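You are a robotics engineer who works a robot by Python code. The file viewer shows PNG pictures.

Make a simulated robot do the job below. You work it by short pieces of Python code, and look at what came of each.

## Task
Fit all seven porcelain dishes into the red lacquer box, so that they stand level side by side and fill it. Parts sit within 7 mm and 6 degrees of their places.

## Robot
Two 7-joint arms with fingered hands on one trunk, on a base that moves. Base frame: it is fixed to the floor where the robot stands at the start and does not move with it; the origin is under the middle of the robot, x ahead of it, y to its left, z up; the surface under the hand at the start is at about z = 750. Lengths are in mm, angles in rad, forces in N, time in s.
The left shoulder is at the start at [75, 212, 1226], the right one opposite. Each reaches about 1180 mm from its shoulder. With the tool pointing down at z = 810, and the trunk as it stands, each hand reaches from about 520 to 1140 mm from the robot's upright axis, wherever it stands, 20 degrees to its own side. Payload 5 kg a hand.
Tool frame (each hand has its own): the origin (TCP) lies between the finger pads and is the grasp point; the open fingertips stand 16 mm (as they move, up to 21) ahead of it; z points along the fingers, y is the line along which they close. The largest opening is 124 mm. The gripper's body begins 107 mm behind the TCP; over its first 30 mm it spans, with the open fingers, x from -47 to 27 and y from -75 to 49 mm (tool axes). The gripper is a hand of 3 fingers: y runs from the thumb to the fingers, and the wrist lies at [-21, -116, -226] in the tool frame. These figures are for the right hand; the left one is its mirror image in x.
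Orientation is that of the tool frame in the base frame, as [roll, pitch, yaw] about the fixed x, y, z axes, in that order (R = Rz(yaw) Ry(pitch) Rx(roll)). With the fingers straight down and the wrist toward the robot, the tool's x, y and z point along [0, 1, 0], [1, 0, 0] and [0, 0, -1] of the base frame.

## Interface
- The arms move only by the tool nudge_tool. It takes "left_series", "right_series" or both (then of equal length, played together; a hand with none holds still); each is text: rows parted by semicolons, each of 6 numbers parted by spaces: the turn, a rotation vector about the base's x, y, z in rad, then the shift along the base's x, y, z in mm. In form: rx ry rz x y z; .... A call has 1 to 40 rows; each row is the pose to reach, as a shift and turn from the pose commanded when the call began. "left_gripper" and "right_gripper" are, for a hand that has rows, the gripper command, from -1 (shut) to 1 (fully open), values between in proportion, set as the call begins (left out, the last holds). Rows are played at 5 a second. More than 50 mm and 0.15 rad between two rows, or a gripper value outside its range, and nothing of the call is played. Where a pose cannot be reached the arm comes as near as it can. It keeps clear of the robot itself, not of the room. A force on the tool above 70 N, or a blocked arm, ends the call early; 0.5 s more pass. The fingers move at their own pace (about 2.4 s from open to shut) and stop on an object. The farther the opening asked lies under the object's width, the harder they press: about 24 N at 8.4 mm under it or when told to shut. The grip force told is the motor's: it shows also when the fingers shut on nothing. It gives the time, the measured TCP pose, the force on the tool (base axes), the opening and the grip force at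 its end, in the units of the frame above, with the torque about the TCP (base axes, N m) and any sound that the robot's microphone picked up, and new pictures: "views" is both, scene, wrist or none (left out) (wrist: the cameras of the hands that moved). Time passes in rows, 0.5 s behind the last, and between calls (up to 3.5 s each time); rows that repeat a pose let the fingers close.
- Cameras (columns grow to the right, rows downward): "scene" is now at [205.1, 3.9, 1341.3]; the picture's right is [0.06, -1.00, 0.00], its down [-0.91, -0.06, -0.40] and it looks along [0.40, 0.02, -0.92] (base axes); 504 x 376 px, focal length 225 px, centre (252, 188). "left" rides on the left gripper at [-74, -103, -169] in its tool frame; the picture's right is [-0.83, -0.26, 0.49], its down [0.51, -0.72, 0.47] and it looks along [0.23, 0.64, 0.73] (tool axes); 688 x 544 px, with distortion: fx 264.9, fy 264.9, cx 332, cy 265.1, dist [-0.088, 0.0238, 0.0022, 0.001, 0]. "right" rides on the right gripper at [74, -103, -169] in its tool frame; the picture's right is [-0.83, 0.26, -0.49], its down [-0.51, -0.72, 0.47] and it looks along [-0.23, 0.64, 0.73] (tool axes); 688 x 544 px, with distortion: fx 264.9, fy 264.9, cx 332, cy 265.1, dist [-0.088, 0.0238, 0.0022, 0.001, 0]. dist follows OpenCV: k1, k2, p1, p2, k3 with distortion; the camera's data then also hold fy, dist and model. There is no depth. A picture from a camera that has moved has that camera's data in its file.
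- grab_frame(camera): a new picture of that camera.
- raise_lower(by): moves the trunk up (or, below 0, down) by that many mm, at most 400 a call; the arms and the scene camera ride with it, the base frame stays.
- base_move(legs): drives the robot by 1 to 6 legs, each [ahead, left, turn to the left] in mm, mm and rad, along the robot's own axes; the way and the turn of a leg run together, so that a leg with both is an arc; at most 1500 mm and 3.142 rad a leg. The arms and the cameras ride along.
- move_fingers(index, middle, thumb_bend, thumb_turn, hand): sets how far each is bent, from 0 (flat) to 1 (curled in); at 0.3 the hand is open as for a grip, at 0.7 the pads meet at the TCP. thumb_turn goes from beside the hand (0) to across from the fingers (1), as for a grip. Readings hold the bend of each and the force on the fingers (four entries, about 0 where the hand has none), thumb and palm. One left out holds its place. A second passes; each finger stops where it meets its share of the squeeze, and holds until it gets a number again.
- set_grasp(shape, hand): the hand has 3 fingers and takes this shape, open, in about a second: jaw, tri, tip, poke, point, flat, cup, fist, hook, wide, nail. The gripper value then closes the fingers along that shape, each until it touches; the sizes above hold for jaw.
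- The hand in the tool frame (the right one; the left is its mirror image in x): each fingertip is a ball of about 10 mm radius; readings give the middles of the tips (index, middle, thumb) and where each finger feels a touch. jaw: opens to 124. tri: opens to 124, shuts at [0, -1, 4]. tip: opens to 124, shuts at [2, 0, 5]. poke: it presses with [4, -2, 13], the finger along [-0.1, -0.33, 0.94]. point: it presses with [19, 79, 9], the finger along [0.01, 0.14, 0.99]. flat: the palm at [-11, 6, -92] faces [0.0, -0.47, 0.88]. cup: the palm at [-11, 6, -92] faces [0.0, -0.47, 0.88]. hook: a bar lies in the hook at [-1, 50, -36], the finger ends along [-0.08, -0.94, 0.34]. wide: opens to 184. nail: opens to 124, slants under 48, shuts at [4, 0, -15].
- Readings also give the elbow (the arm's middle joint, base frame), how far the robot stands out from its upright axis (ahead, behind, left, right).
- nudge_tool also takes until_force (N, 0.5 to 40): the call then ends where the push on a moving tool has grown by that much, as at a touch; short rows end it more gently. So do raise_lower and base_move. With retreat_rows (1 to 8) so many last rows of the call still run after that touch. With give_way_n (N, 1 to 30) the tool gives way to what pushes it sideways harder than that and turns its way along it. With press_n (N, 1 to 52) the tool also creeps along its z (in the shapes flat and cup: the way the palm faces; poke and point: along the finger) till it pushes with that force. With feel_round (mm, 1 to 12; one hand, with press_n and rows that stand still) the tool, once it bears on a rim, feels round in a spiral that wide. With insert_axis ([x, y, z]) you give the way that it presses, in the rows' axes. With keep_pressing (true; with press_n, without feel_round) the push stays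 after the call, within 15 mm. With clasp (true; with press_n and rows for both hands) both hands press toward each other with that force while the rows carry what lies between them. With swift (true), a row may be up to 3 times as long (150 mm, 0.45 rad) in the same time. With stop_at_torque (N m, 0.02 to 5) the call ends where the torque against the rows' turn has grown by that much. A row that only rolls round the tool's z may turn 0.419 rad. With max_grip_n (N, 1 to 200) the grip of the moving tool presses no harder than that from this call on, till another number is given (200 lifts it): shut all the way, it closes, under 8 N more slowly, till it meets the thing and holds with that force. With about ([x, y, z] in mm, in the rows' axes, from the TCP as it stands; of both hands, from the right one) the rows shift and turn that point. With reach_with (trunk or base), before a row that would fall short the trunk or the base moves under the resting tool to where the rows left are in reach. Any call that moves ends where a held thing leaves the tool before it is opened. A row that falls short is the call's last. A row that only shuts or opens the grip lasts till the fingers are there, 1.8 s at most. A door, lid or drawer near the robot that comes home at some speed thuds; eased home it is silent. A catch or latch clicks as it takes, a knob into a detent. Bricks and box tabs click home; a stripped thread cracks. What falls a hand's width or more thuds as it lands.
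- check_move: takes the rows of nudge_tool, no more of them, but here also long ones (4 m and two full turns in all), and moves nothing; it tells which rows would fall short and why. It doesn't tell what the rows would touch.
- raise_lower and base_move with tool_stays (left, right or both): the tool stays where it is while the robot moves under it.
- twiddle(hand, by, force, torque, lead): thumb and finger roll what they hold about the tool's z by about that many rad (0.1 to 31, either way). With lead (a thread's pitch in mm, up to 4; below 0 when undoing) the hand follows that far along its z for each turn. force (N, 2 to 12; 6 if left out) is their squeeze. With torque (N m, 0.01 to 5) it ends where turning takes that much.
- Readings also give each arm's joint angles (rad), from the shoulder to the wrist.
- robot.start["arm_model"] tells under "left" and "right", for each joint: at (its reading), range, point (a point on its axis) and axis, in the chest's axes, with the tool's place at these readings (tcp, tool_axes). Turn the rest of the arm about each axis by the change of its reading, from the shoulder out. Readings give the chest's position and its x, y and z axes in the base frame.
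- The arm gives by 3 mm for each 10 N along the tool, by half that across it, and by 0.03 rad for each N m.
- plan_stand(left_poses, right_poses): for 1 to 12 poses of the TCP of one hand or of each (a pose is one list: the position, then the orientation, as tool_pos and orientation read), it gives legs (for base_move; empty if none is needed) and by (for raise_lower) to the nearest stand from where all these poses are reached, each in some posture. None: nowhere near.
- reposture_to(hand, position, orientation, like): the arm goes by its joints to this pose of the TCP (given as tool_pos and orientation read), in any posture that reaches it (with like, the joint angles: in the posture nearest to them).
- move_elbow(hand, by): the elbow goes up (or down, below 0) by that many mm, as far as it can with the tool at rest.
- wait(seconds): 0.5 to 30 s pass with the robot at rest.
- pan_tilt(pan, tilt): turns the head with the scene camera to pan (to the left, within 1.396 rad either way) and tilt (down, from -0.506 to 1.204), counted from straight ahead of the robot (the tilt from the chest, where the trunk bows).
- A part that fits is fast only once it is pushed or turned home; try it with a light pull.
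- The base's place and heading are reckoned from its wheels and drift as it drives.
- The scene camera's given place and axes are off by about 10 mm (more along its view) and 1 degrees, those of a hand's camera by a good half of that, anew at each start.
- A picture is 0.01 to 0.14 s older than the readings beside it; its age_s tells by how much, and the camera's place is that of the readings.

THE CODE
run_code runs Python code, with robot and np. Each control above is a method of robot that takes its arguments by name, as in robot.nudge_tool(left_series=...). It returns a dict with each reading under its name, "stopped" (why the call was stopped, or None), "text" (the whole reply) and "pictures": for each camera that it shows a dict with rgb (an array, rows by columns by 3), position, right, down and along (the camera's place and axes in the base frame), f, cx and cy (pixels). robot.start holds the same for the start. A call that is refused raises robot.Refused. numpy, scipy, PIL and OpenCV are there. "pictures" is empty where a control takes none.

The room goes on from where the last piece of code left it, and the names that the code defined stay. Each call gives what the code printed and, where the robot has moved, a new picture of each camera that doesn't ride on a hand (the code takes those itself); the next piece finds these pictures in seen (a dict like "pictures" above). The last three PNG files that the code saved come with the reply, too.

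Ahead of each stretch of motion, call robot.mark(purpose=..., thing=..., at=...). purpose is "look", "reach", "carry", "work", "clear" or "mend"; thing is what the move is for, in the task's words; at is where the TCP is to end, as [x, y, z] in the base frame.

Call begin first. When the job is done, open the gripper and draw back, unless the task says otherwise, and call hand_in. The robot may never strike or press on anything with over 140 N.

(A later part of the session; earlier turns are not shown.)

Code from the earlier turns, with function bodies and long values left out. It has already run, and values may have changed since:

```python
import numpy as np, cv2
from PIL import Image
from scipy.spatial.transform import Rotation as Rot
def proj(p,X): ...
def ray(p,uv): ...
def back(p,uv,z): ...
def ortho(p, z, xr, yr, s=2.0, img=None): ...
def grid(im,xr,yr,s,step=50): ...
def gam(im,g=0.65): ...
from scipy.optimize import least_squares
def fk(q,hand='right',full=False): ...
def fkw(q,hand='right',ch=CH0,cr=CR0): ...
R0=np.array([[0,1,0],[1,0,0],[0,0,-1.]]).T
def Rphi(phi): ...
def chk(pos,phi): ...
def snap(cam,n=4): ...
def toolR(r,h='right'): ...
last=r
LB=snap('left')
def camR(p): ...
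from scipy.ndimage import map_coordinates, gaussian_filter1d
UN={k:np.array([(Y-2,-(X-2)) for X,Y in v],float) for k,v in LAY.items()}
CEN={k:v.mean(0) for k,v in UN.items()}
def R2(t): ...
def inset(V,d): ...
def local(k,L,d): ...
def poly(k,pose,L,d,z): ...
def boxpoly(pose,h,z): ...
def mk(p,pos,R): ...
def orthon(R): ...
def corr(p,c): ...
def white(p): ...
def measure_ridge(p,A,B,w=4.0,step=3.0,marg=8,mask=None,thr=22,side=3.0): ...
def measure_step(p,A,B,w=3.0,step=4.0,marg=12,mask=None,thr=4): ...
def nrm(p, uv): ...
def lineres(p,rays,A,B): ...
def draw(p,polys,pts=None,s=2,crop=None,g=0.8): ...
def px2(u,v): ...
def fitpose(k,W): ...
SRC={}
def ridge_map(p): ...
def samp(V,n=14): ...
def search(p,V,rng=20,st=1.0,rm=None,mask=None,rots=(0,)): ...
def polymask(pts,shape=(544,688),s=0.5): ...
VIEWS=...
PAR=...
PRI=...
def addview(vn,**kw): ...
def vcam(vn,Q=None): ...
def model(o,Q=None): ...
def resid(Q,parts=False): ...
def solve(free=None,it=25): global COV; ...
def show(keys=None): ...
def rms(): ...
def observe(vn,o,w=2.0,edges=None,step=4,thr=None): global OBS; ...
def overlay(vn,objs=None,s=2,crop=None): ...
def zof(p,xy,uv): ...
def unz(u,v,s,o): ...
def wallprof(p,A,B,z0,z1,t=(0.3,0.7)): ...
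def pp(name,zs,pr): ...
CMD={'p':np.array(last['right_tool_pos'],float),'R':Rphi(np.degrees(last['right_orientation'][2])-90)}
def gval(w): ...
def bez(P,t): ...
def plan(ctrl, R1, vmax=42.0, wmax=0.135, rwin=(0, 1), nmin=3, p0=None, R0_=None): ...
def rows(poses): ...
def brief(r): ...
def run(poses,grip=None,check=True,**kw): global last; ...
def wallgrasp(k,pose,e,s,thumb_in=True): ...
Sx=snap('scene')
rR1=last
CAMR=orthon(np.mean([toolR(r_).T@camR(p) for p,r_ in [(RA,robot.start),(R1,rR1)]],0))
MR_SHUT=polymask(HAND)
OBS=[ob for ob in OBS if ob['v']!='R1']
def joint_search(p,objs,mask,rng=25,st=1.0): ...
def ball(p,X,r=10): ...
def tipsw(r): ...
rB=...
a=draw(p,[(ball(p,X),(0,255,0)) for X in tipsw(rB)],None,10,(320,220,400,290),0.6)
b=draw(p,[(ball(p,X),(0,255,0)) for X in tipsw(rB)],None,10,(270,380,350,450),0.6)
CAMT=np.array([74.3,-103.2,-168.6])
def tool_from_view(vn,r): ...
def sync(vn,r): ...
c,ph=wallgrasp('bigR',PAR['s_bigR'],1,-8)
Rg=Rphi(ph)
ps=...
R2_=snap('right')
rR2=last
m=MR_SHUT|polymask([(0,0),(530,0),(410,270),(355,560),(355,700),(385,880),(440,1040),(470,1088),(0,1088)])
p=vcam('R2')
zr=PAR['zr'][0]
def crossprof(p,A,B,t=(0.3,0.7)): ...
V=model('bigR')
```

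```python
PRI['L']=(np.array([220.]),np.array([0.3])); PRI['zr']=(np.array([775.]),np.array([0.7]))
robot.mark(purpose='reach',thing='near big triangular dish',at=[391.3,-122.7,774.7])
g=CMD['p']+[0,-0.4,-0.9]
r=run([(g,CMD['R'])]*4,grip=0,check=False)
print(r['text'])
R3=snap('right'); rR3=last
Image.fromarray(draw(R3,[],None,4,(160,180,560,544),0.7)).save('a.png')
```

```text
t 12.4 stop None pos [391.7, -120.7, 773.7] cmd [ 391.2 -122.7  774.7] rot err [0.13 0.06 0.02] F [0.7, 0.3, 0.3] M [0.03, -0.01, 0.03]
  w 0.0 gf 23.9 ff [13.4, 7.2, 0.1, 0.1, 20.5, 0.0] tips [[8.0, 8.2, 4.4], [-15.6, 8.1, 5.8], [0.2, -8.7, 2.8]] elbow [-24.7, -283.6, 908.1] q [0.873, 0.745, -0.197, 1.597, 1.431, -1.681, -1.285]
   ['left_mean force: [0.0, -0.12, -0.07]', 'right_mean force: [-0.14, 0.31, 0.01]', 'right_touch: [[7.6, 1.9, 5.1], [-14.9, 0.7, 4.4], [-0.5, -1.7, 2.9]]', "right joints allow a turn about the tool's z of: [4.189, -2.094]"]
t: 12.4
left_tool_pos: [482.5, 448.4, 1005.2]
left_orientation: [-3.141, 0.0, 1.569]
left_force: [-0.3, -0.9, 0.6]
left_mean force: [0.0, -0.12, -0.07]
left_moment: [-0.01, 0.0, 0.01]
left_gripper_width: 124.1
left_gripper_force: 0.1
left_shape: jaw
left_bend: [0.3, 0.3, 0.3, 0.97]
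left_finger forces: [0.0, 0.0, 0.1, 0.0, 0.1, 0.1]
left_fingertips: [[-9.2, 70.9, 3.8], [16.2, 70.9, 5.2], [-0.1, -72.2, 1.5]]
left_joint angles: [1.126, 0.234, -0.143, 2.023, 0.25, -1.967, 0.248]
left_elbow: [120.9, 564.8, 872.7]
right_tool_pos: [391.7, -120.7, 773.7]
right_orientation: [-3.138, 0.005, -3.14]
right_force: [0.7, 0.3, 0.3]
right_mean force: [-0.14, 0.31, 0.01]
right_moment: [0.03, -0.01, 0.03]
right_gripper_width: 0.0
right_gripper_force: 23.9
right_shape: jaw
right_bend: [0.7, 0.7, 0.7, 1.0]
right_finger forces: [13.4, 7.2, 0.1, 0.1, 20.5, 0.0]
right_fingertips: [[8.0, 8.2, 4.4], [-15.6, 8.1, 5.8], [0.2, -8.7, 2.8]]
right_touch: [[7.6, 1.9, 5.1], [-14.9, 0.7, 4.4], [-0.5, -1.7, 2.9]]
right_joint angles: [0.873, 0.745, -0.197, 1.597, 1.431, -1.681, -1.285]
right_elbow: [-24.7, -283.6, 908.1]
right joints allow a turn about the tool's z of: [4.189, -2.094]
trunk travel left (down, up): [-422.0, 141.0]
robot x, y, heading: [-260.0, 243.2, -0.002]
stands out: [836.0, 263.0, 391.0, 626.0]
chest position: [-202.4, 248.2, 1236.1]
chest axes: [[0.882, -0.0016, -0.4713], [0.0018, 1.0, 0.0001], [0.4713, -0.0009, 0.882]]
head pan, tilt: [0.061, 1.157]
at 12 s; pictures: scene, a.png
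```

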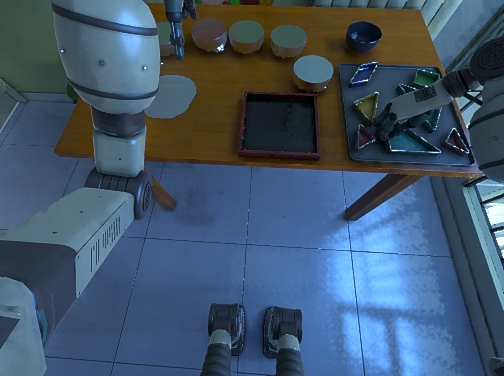

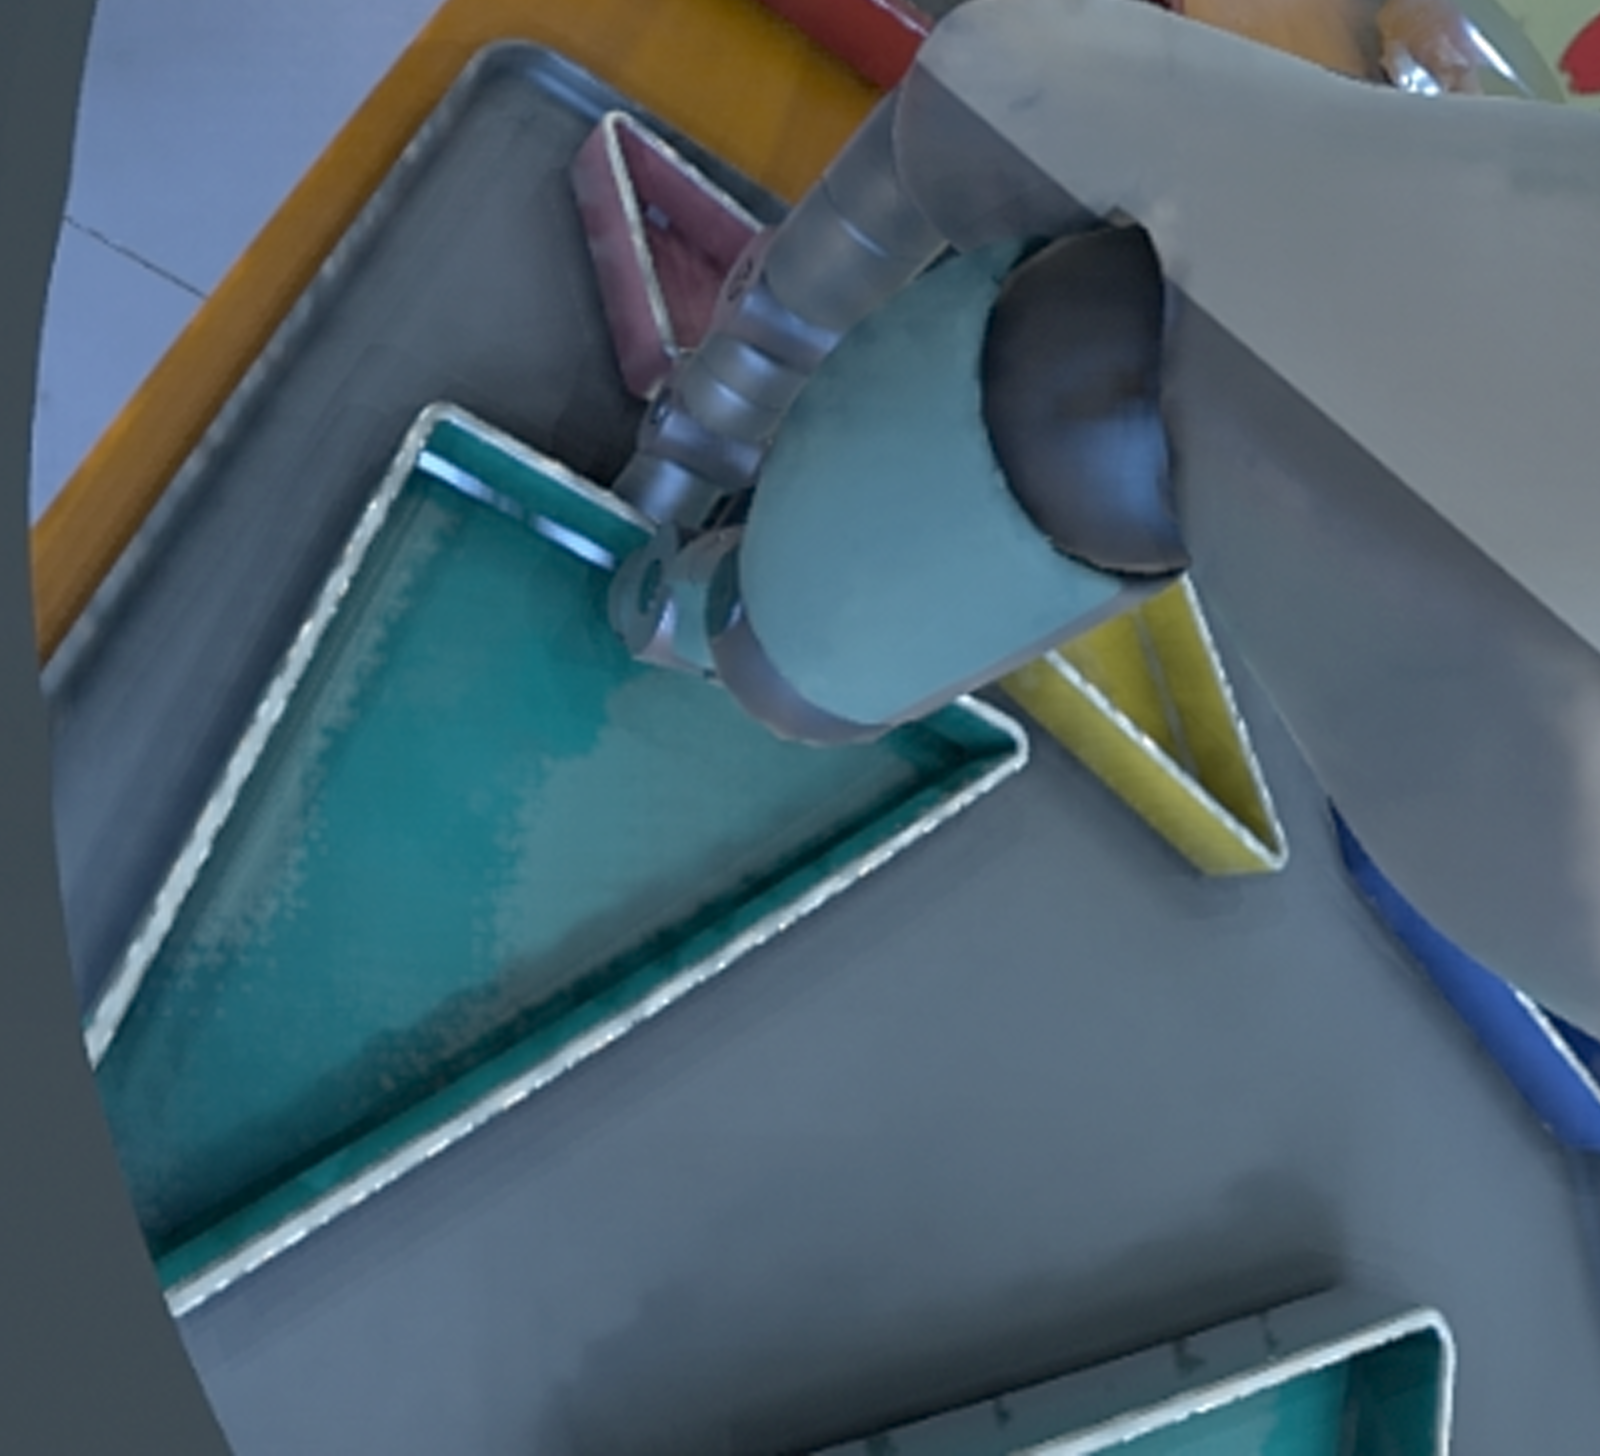

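```python
def fit6(p,k,T,mask,ws=(6,3,2),step=3,prior=None,verbose=True):
    # T=(t,R): pose of the rim plane's centroid in the base frame
    Lc=np.c_[local(k,220,PAR['d'][0]),np.zeros(len(UN[k]))]; t,R=T[0].copy(),T[1].copy(); n=len(Lc)
    for w in ws:
        V=Lc@R.T+t; ob=[]
        for i in range(n):
            A,B=V[i],V[(i+1)%n]; sc=p['f']/np.linalg.norm((A+B)/2-p['position'])
            uv=measure_ridge(p,A,B,w=w,mask=mask,side=float(np.clip(round(16*sc)/4,2,5.5)),step=step,thr=25)
            if len(uv)>2: ob.append((i,uv,nrm(p,uv)))
        def un(x): return t+x[:3],Rot.from_rotvec(x[3:]).as_matrix()@R
        def f(x):
            tt,RR=un(x); V=Lc@RR.T+tt; o=[]
            for i,uv,ry in ob:
                r=lineres(p,ry,V[i],V[(i+1)%n]); r=np.sign(r)*np.sqrt(2*(w/4)**2*np.log1p(r*r/(w/4)**2/2)+1e-18); o.append(r/(0.3*max(1,np.sqrt(len(r)/5))))
            o.append(np.r_[(tt-T[0])/10,Rot.from_matrix(RR@T[1].T).as_rotvec()/0.1])
            if prior is not None: o.append(prior(tt,RR))
            return np.concatenate(o)
        s=least_squares(f,np.zeros(6),x_scale='jac'); t,R=un(s.x)
    sd=np.sqrt(np.diag(np.linalg.inv(s.jac.T@s.jac))); V=Lc@R.T+t
    if verbose: print('fit',k,t.round(1),'rpy',Rot.from_matrix(R).as_euler('xyz',degrees=True).round(2),'sd',sd[:3].round(2),np.degrees(sd[3:]).round(2),[(i,len(uv),round(float(lineres(p,ry,V[i],V[(i+1)%n]).std()),2)) for i,uv,ry in ob])
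    return t,R,V,np.concatenate([o[1] for o in ob])
def Rz(a): return Rot.from_euler('z',a).as_matrix()
def srcT(k): return np.r_[PAR['s_'+k][:2],PAR['zr'][0]],Rz(PAR['s_'+k][2])
def camtool(p):
    R=orthon(camR(p))@CAMR.T; return p['position']-R@CAMT,R
def totool(T,tool): return tool[1].T@(T[0]-tool[0]),tool[1].T@T[1]
def fromtool(H,tool): return tool[0]+tool[1]@H[0],tool[1]@H[1]
def armmask(p):
    # my own forearm: a dull, even patch joined to the picture's left edge
    return None
HAND=[(615,595),(650,530),(700,450),(790,350),(870,340),(1376,480),(1376,1088),(1330,1088),(1020,820),(915,670),(770,740),(700,735),(635,700),(615,665),(630,630)]
MR_SHUT=polymask(HAND)
m=MR_SHUT|polymask([(0,0),(530,0),(410,270),(355,560),(355,700),(385,880),(440,1040),(470,1088),(0,1088)])
p=corr(R3,PAR['c_right']); t,R,V,pts=fit6(p,'bigR',srcT('bigR'),m); H0=totool((t,R),camtool(R3)); print('in tool',H0[0].round(1))
robot.mark(purpose='carry',thing='near big triangular dish',at=[391,-122,815])
r=run([(CMD['p']+[0,0,z],CMD['R']) for z in (2,6,13,22,31,38,41)],check=False)
R4=snap('right'); rR4=last
Image.fromarray(draw(R4,[],None,2,None,0.7)).save('a.png')
```

```text
fit bigR [ 384.4 -171.7  773.8] rpy [ 1.5  -0.52 44.85] sd [0.09 0.85 0.84] [2.67 0.71 0.35] [(0, 55, 0.16), (1, 11, 0.16), (2, 29, 0.18)]
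in tool [  7.3 -49.5   0.6]
t 14.2 stop None pos [390.7, -123.3, 815.1] cmd [ 391.2 -122.7  815.7] rot err [0.13 0.06 0.02] F [-0.1, 0.1, -0.9] M [0.06, 0.01, 0.01]
  w 0.0 gf 23.8 ff [13.6, 7.3, 0.0, 0.1, 21.1, 0.0] tips [[8.0, 8.2, 4.4], [-15.3, 7.9, 3.7], [0.2, -8.7, 2.8]] elbow [-11.8, -291.3, 921.4] q [0.906, 0.764, -0.183, 1.639, 1.464, -1.723, -1.229]
   ['right_touch: [[7.8, 2.1, 4.1], [-15.0, 1.1, 5.4], [-0.3, -1.8, 3.4]]', "right joints allow a turn about the tool's z of: [4.014, -2.094]"]
at 14 s; pictures: scene, a.png
```

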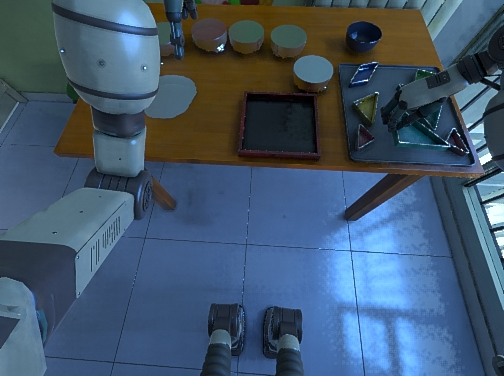

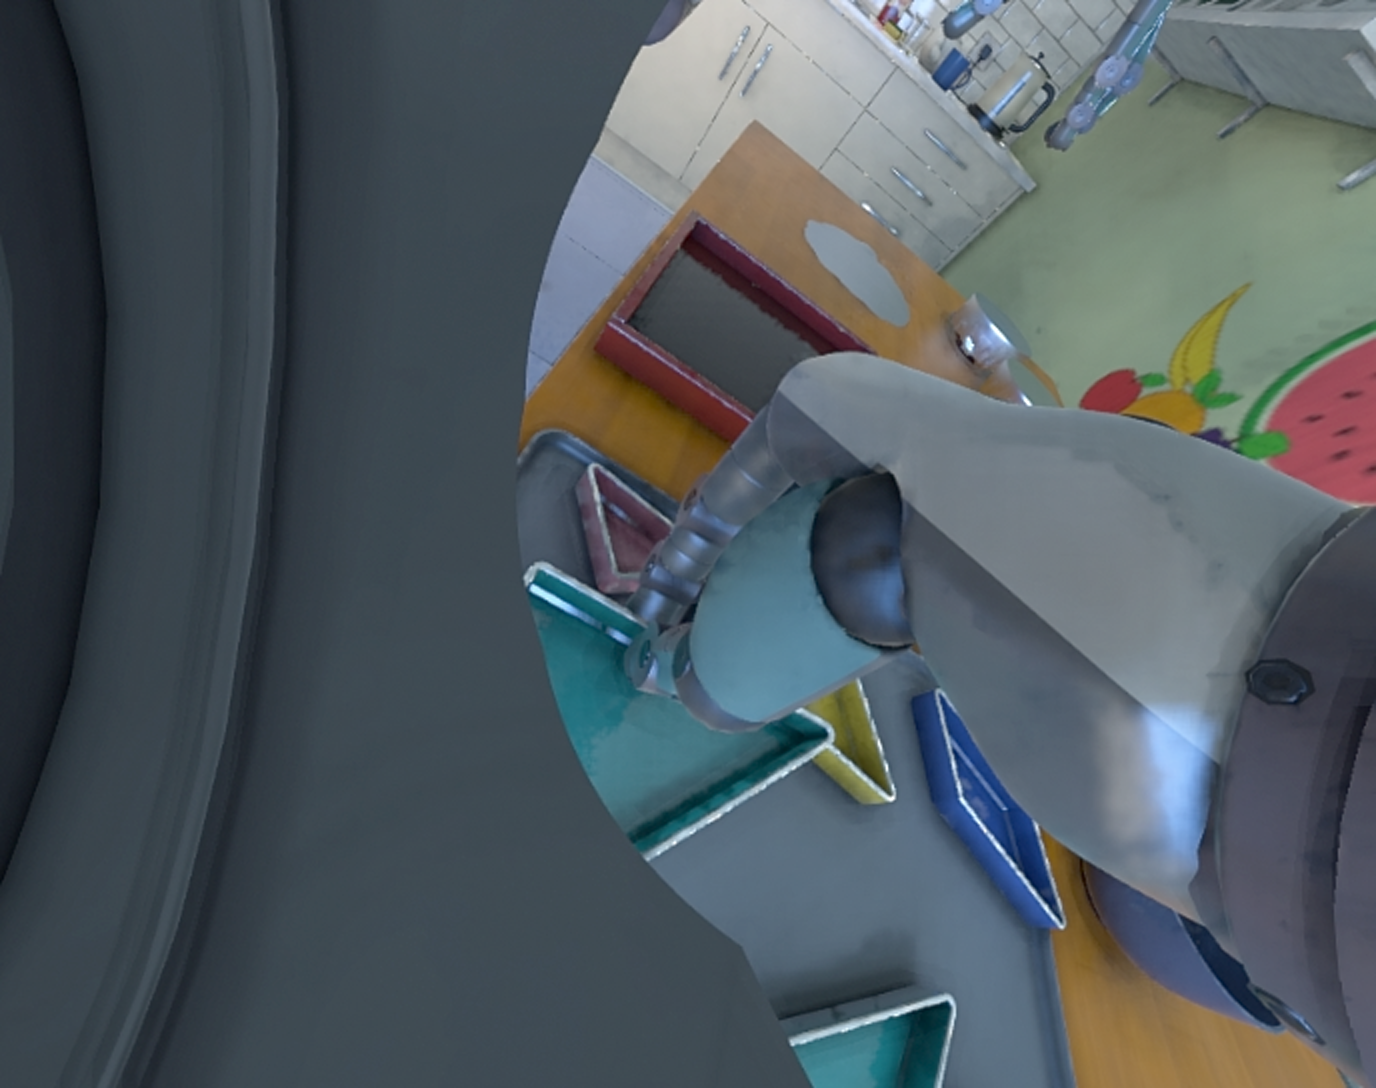

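```python
def pinchprior(tool,k,e,zrim=-0.3,sz=1.0):
    Lc=np.c_[local(k,220,PAR['d'][0]),np.zeros(len(UN[k]))]; n=len(Lc)
    def f(t,R):
        V=(Lc@R.T+t-tool[0])@tool[1]; A,B=V[e],V[(e+1)%n]; X=A+(B-A)*(-A[0]/(B[0]-A[0]))
        nz=tool[1].T@R[:,2]; Xc=X+nz*(4.0-X[2])/nz[2]   # wall's middle at the height of the tips
        return np.array([(Xc[1]+0.1)/0.5,(X[2]-zrim)/sz])
    return f
m=MR_SHUT|polymask([(0,0),(690,0),(600,170),(540,330),(528,520),(560,680),(650,850),(760,940),(810,1088),(0,1088)])
p=corr(R4,PAR['c_right']); tool=camtool(R4)
t,R,V,pts=fit6(corr(R3,PAR['c_right']),'bigR',srcT('bigR'),MR_SHUT|polymask([(0,0),(530,0),(410,270),(355,560),(355,700),(385,880),(440,1040),(470,1088),(0,1088)]),prior=pinchprior(camtool(R3),'bigR',1)); H0=totool((t,R),camtool(R3)); print(H0[0])
t,R,V,pts=fit6(p,'bigR',fromtool(H0,tool),m,ws=(4,2),prior=pinchprior(tool,'bigR',1)); H1=totool((t,R),tool); print(H1[0],V.round(1))
Sx=snap('scene'); ps_=corr(Sx,PAR['c_scene'])
Image.fromarray(draw(ps_,[(V,(255,255,0))],None,12,(345,80,480,175),0.6)).save('b.png')
```

```text
fit bigR [ 384.4 -171.6  773.9] rpy [ 1.27 -0.38 44.82] sd [0.09 0.41 0.49] [1.32 0.4  0.18] [(0, 55, 0.16), (1, 11, 0.16), (2, 29, 0.19)]
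[  7.24819221 -49.46240495   0.55965549]
fit bigR [ 381.8 -171.3  814.2] rpy [ 1.21 -1.8  43.97] sd [1.91 0.43 3.45] [4.52 1.06 0.7 ] [(0, 30, 0.18), (1, 12, 0.13)]
[  8.49323314 -49.54625619   1.76766047] [[ 330.7 -268.2  810.2]
 [ 480.5 -123.7  816.7]
 [ 333.2 -121.   815.7]]
at 14 s; pictures: b.png
```

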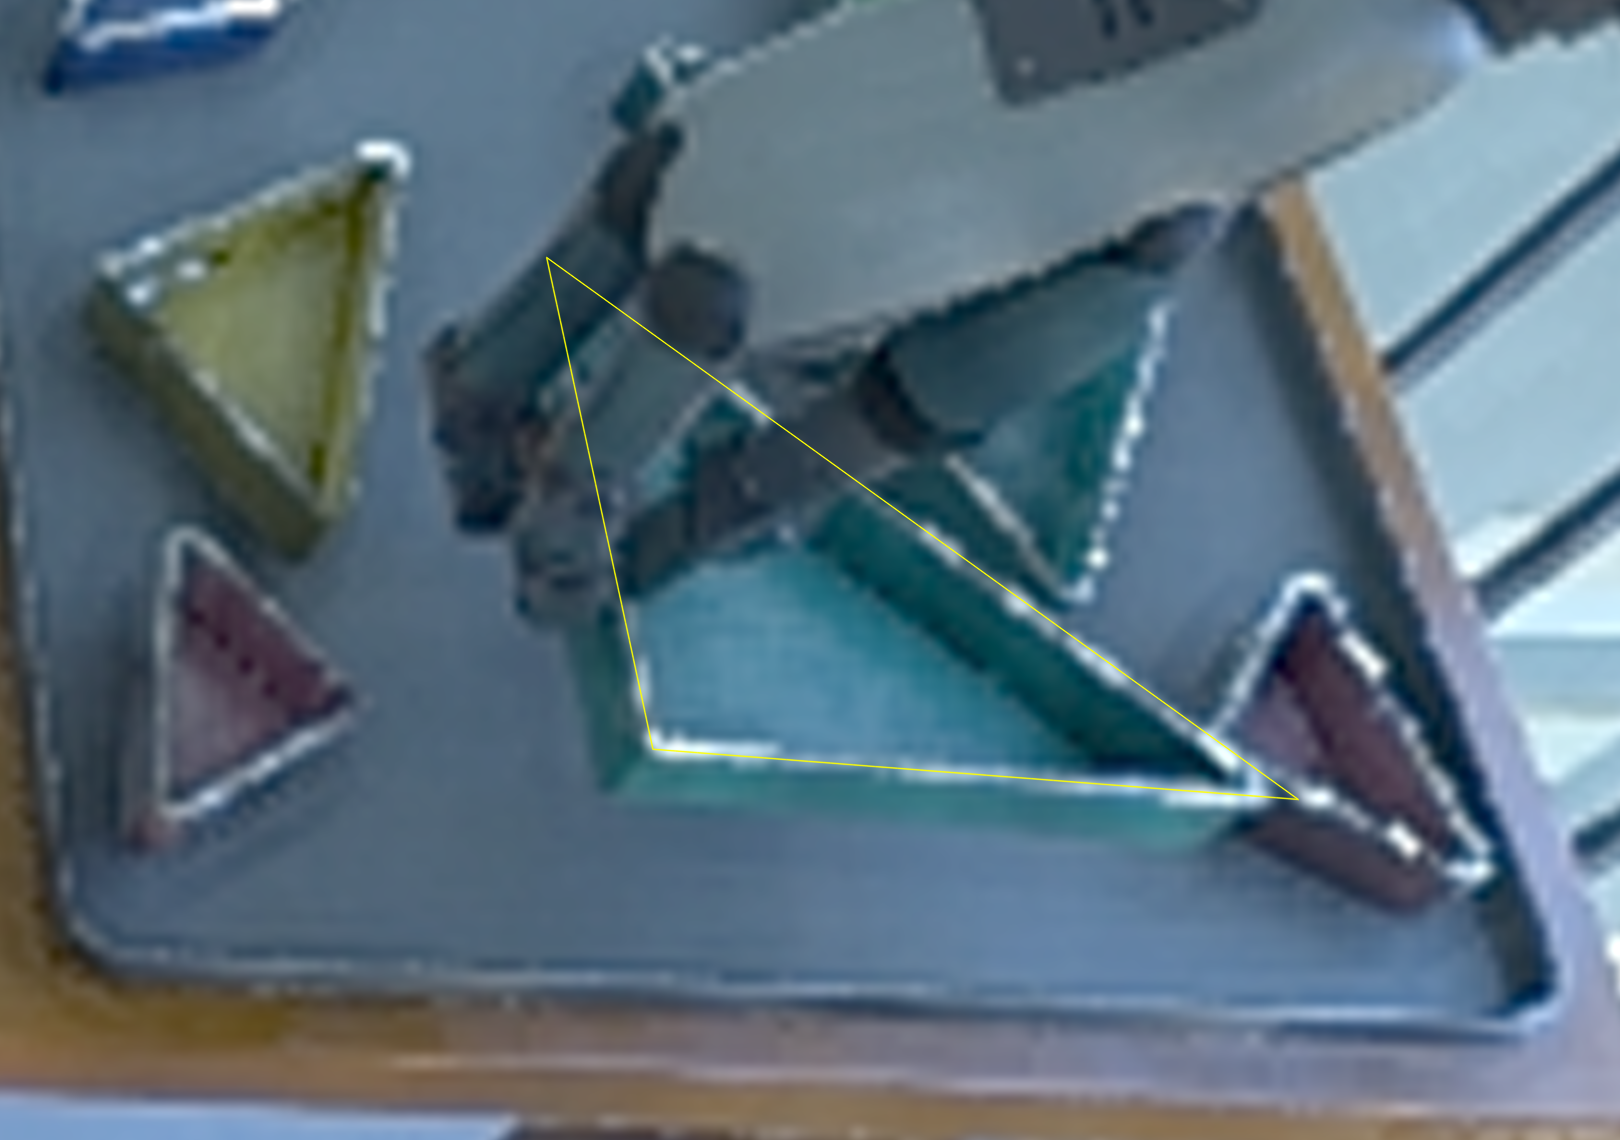

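```python
def nominal(k,sh=(0,0)):
    b=PAR['box']; return np.r_[b[:2]+R2(b[2])@(CEN[k]*55+np.array(sh,float)),b[2]]
def yawonly(H):
    # held pose with the sag left out
    Rw=R0@H[1]; a=np.arctan2(Rw[1,0]-Rw[0,1],Rw[0,0]+Rw[1,1]); return H[0],R0.T@Rz(a)
def tool_for(pose,H):
    Hy=yawonly(H); R=Rz(pose[2])@Hy[1].T; return (np.r_[pose[:2],0]-R@Hy[0])[:2],R
SH={'bigR':(-1.2,-0.5),'bigN':(-0.5,-1.2)}
xy,Rt=tool_for(nominal('bigR',(-0.5,5)),H0); print(xy,np.degrees(Rot.from_matrix(Rt@R0.T).as_rotvec()))
tgt=np.r_[xy,818]
robot.mark(purpose='carry',thing='near big triangular dish',at=[float(xy[0]),float(xy[1]),782])
p0=CMD['p']
r=run(plan([p0+[10,50,28],tgt+[-10,-50,28],tgt],Rt,vmax=36,wmax=0.11))
R5=snap('right'); L5=snap('left'); S5=snap('scene'); rR5=last
Image.fromarray(draw(R5,[],None,2,None,0.7)).save('a.png')
Image.fromarray(draw(L5,[],None,4,(400,120,688,500),0.7)).save('b.png')
```

```text
[462.44152226 164.17311827] [ 0.          0.         45.12507936]
t 17.2 stop None pos [463.1, 163.9, 818.8] cmd [462.4 164.2 818. ] rot err [ 0.27 -0.35 -0.14] F [0.7, 0.7, -0.7] M [0.03, -0.09, 0.01]
  w 0.0 gf 24.3 ff [13.6, 7.4, 0.0, 0.1, 21.1, 0.1] tips [[8.0, 8.2, 4.4], [-15.3, 7.9, 3.7], [0.2, -8.7, 2.8]] elbow [51.2, -129.0, 842.9] q [0.967, 0.379, -0.412, 1.857, 0.733, -1.466, -0.19]
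   ['right_touch: [[7.2, 1.5, 5.4], [-15.0, 0.9, 4.1], [0.8, -1.5, 2.2]]', "right joints allow a turn about the tool's z of: [2.269, -3.142]"]
at 17 s; pictures: scene, a.png, b.png
```

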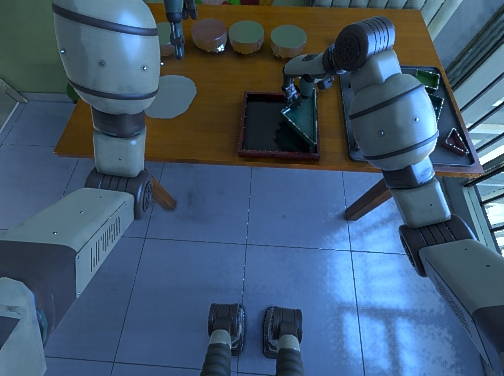

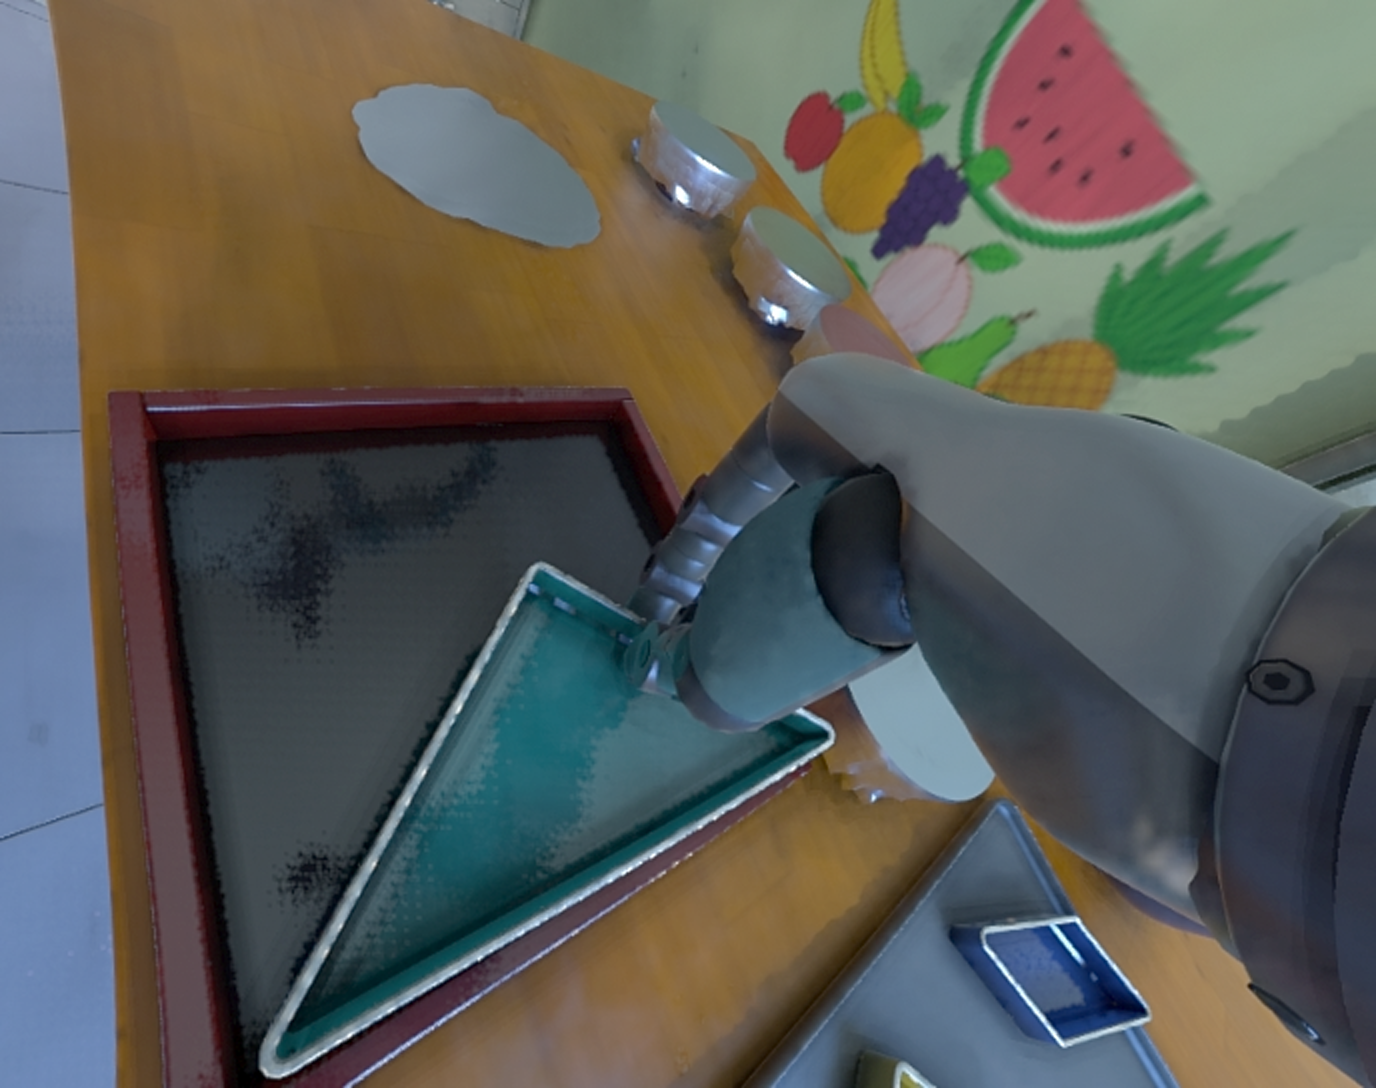

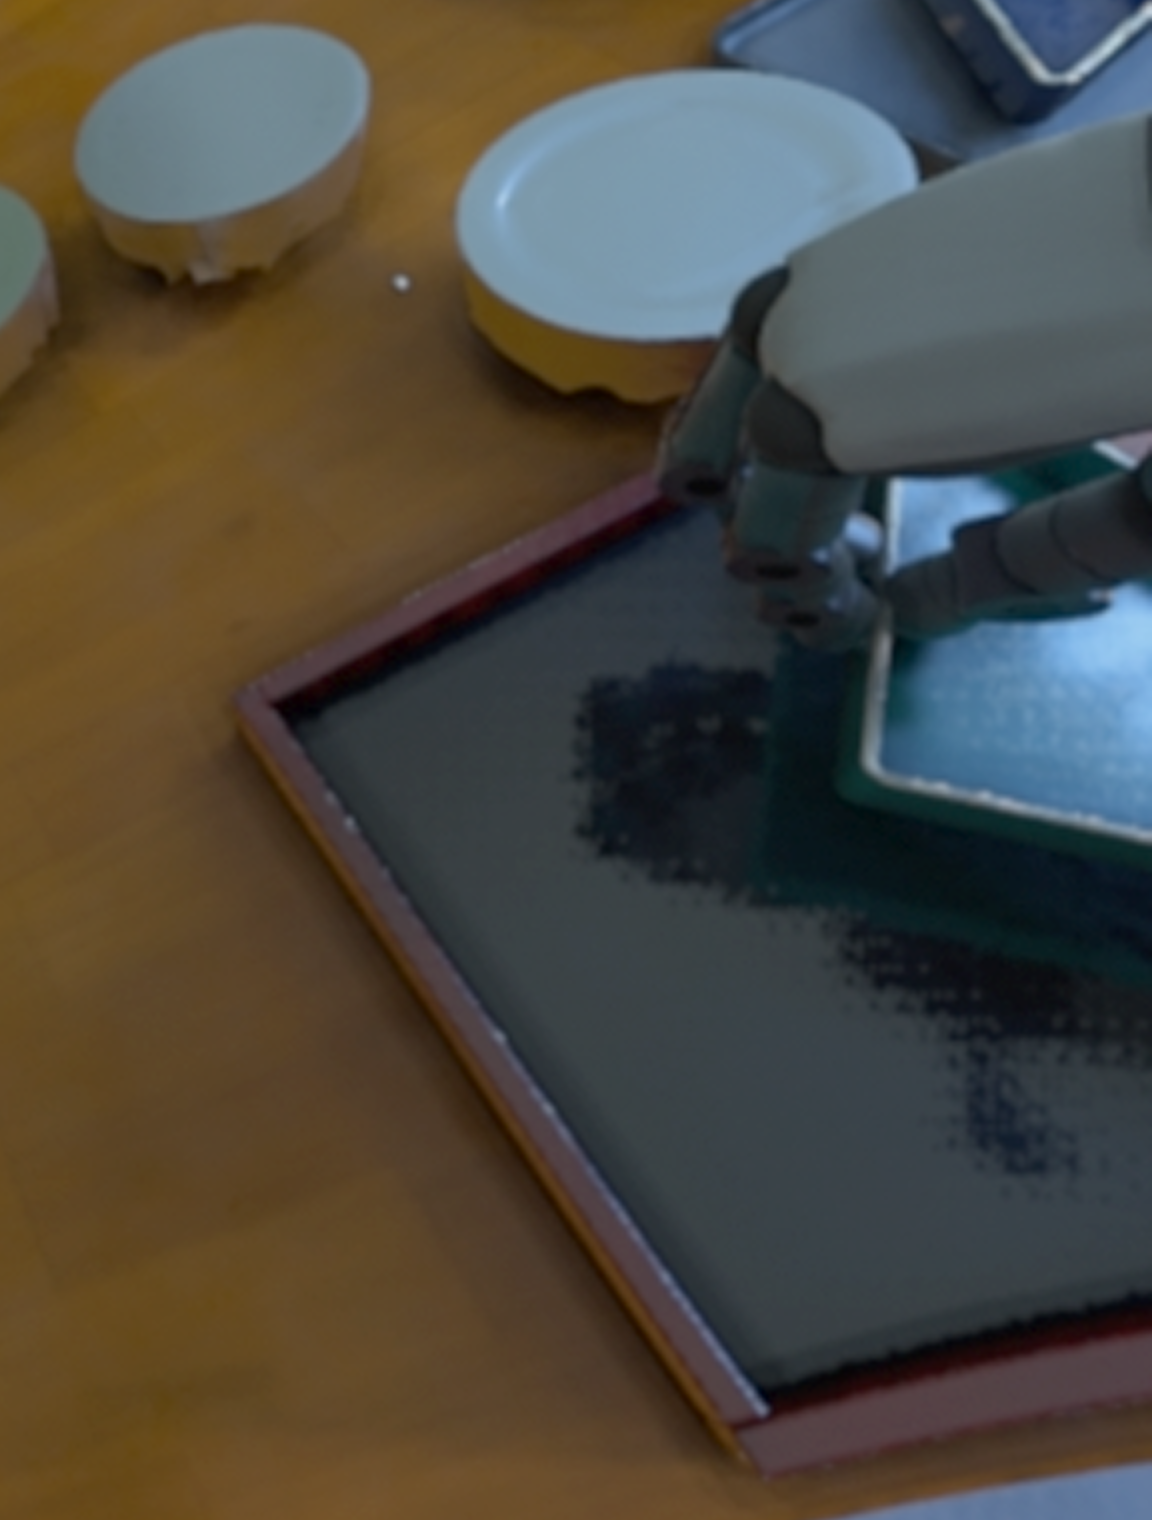

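```python
def hullmask(p,V,drop=23,grow=3):
    X=np.concatenate([samp(V,8),samp(V-[0,0,drop],8)]); dd=X-p['position']; X=X[dd@p['along']>0.35*np.linalg.norm(dd,axis=1)]
    m=np.zeros(p['rgb'].shape[:2],np.uint8)
    if len(X)>2: cv2.fillConvexPoly(m,cv2.convexHull(np.round(proj(p,X)).astype(np.int32)),1)
    return cv2.dilate(m,np.ones((2*grow+1,)*2,np.uint8)).astype(bool)
def handmask(p,tool,r=None,grow=2):
    # rough outline of the right hand as another camera sees it
    m=np.zeros(p['rgb'].shape[:2],np.uint8)
    parts=[[((8,12,4),13),((8,45,-25),16),((10,50,-70),18)],[((-16,12,4),13),((-16,45,-25),16),((-16,50,-70),18)],[((0,-12,3),14),((0,-35,-25),17),((0,-55,-70),22),((0,-50,-120),28)],
           [((-3,35,-85),36),((-10,-40,-150),45),((-21,-116,-226),60)]]
    for ch in parts:
        for (a,ra),(b,rb) in zip(ch[:-1],ch[1:]):
            X=np.concatenate([ball(p,tool[0]+tool[1]@np.array(a,float),ra),ball(p,tool[0]+tool[1]@np.array(b,float),rb)])
            dd=X-p['position']; X=X[dd@p['along']>0.3*np.linalg.norm(dd,axis=1)]
            if len(X)>2: cv2.fillConvexPoly(m,cv2.convexHull(np.round(proj(p,X)).astype(np.int32)),1)
    return cv2.dilate(m,np.ones((2*grow+1,)*2,np.uint8)).astype(bool)
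def fitN(cams,k,T,ws=(5,3,2),prior=None,step=3):
    Lc=np.c_[local(k,220,PAR['d'][0]),np.zeros(len(UN[k]))]; t,R=T[0].copy(),T[1].copy(); n=len(Lc)
    for w in ws:
        V=Lc@R.T+t; ob=[]
        for ci,(p,mask,sg) in enumerate(cams):
            for i in range(n):
                A,B=V[i],V[(i+1)%n]; sc=p['f']/np.linalg.norm((A+B)/2-p['position'])
                uv=measure_ridge(p,A,B,w=max(1.5,w*min(1,sc)),mask=mask,side=float(np.clip(round(16*sc)/4,2,5.5)),step=step,thr=22)
                if len(uv)>2: ob.append((ci,i,uv,nrm(p,uv)))
        def un(x): return t+x[:3],Rot.from_rotvec(x[3:]).as_matrix()@R
        def f(x):
            tt,RR=un(x); V=Lc@RR.T+tt; o=[]
            for ci,i,uv,ry in ob:
                r=lineres(cams[ci][0],ry,V[i],V[(i+1)%n]); r=np.sign(r)*np.sqrt(2*(w/4)**2*np.log1p(r*r/(w/4)**2/2)+1e-18); o.append(r/(cams[ci][2]*max(1,np.sqrt(len(r)/5))))
            o.append(np.r_[(tt-T[0])/10,Rot.from_matrix(RR@T[1].T).as_rotvec()/0.07])
            if prior is not None: o.append(prior(tt,RR))
            return np.concatenate(o)
        s=least_squares(f,np.zeros(6),x_scale='jac'); t,R=un(s.x)
    sd=np.sqrt(np.diag(np.linalg.inv(s.jac.T@s.jac))); V=Lc@R.T+t
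    print('fit',k,t.round(1),'rpy',Rot.from_matrix(R).as_euler('xyz',degrees=True).round(2),'sd',sd[:3].round(2),np.degrees(sd[3:]).round(2))
    print('   ',[(ci,i,len(uv),round(float(np.median(lineres(cams[ci][0],ry,V[i],V[(i+1)%n]))),2)) for ci,i,uv,ry in ob])
    return t,R,V
tool=camtool(R5); p=corr(R5,PAR['c_right'])
t,R,V=fitN([(p,MR_SHUT,0.3)],'bigR',fromtool(H0,tool),prior=pinchprior(tool,'bigR',1))
addview('R5',p=R5,cam='right',mask=MR_SHUT|hullmask(p,V))
for w in (2.5,1.5):
    for o in('boxi','boxo'): observe('R5',o,w=w)
    observe('R5','par',w=w+1); print(solve())
rms(); show(['L','d','zr','zb','hi','ho','box','c_right','c_left','c_scene','v_R5'])
for ob,r in zip(OBS,resid(PAR,True)):
    if ob['v']=='R5': print(ob['o'],ob['e'],len(r),np.median(r).round(2),r.std().round(2))
p=vcam('R5'); tool=camtool(corr(R5,PAR['v_R5'])); pl=mk(L5,vcam('LB')['position'],camR(vcam('LB')))
print(L5['position']-LB['position'])
t,R,V=fitN([(p,MR_SHUT,0.3),(pl,handmask(pl,tool),0.5)],'bigR',fromtool(H0,tool),prior=pinchprior(tool,'bigR',1)); print(V.round(1)); H1=totool((t,R),tool); print(H1[0].round(2))
Image.fromarray(draw(p,[(V,(255,255,0)),(model('boxi'),(0,255,0)),(model('boxo'),(0,255,0))],None,4,(40,180,440,544),0.7)).save('a.png')
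im=draw(pl,[(V,(255,255,0)),(model('boxi'),(0,255,0)),(model('boxo'),(0,255,0))],None,4,None,0.7); mm=cv2.resize(handmask(pl,tool).astype(np.uint8),None,fx=4,fy=4)>0; im[mm]=im[mm]*0.8+[40,0,0]
Image.fromarray(im[480:2000,1600:]).save('b.png')
```

```text
fit bigR [422.7 133.5 814.6] rpy [ 3.95 -3.7  -1.1 ] sd [0.26 0.19 0.29] [0.87 0.52 0.15]
    [(0, 0, 65, -0.04), (0, 1, 12, 0.03), (0, 2, 44, -0.0)]
84.79375702619404
83.1698009106459
{'S0': (604, 0.17), 'S1': (459, 0.26), 'RA': (207, 0.15), 'RB': (499, 0.21), 'LA': (36, 0.15), 'LB': (197, 0.28), 'R1': (341, 0.26), 'R2': (345, 0.23), 'R5': (249, 0.24)}
L         [220.06] +- [0.28]
d         [2.39] +- [0.07]
zr        [774.94] +- [0.68]
zb        [777.45] +- [0.77]
hi        [110.43] +- [0.25]
ho        [120.18] +- [0.27]
box       [ 4.2305e+02  2.0236e+02 -1.9000e-01] +- [0.77 0.67 0.15]
c_right   [ 6.93  1.47  3.76 -0.26 -0.29  0.29] +- [0.56 0.73 0.8  0.09 0.08 0.1 ]
c_left    [ 2.51 -1.01 -4.37 -0.08  0.5  -0.16] +- [1.67 1.34 1.68 0.17 0.22 0.15]
c_scene   [-2.92  1.52  5.28  0.04 -0.6   0.28] +- [2.12 1.83 1.68 0.14 0.15 0.14]
v_R5      [ 0.23 -0.22 -0.29  0.    0.01 -0.04] +- [0.43 0.39 0.39 0.06 0.05 0.04]
boxi 1 10 0.36 0.15
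boxi 2 33 -0.07 0.19
boxi 3 25 0.09 0.47
boxo 0 28 -0.01 0.62
boxo 1 11 -0.24 0.14
boxo 2 37 0.11 0.53
boxo 3 33 -0.11 0.52
par 0 14 0.14 0.14
par 1 22 -0.06 0.08
par 2 14 0.06 0.13
par 3 22 -0.09 0.25
[0.  0.3 0. ]
fit bigR [423.4 133.9 816. ] rpy [ 2.14 -2.88 -1.19] sd [0.09 0.08 0.26] [0.31 0.29 0.07]
    [(0, 0, 65, 0.04), (0, 1, 11, 0.09), (0, 2, 44, -0.05), (1, 1, 8, 0.02), (1, 2, 12, 0.41)]
[[318.7 101.8 809.5]
 [526.8  97.5 820. ]
 [424.7 203.8 818.6]]
[  7.48 -48.77   3.16]
at 17 s; pictures: a.png, b.png
```

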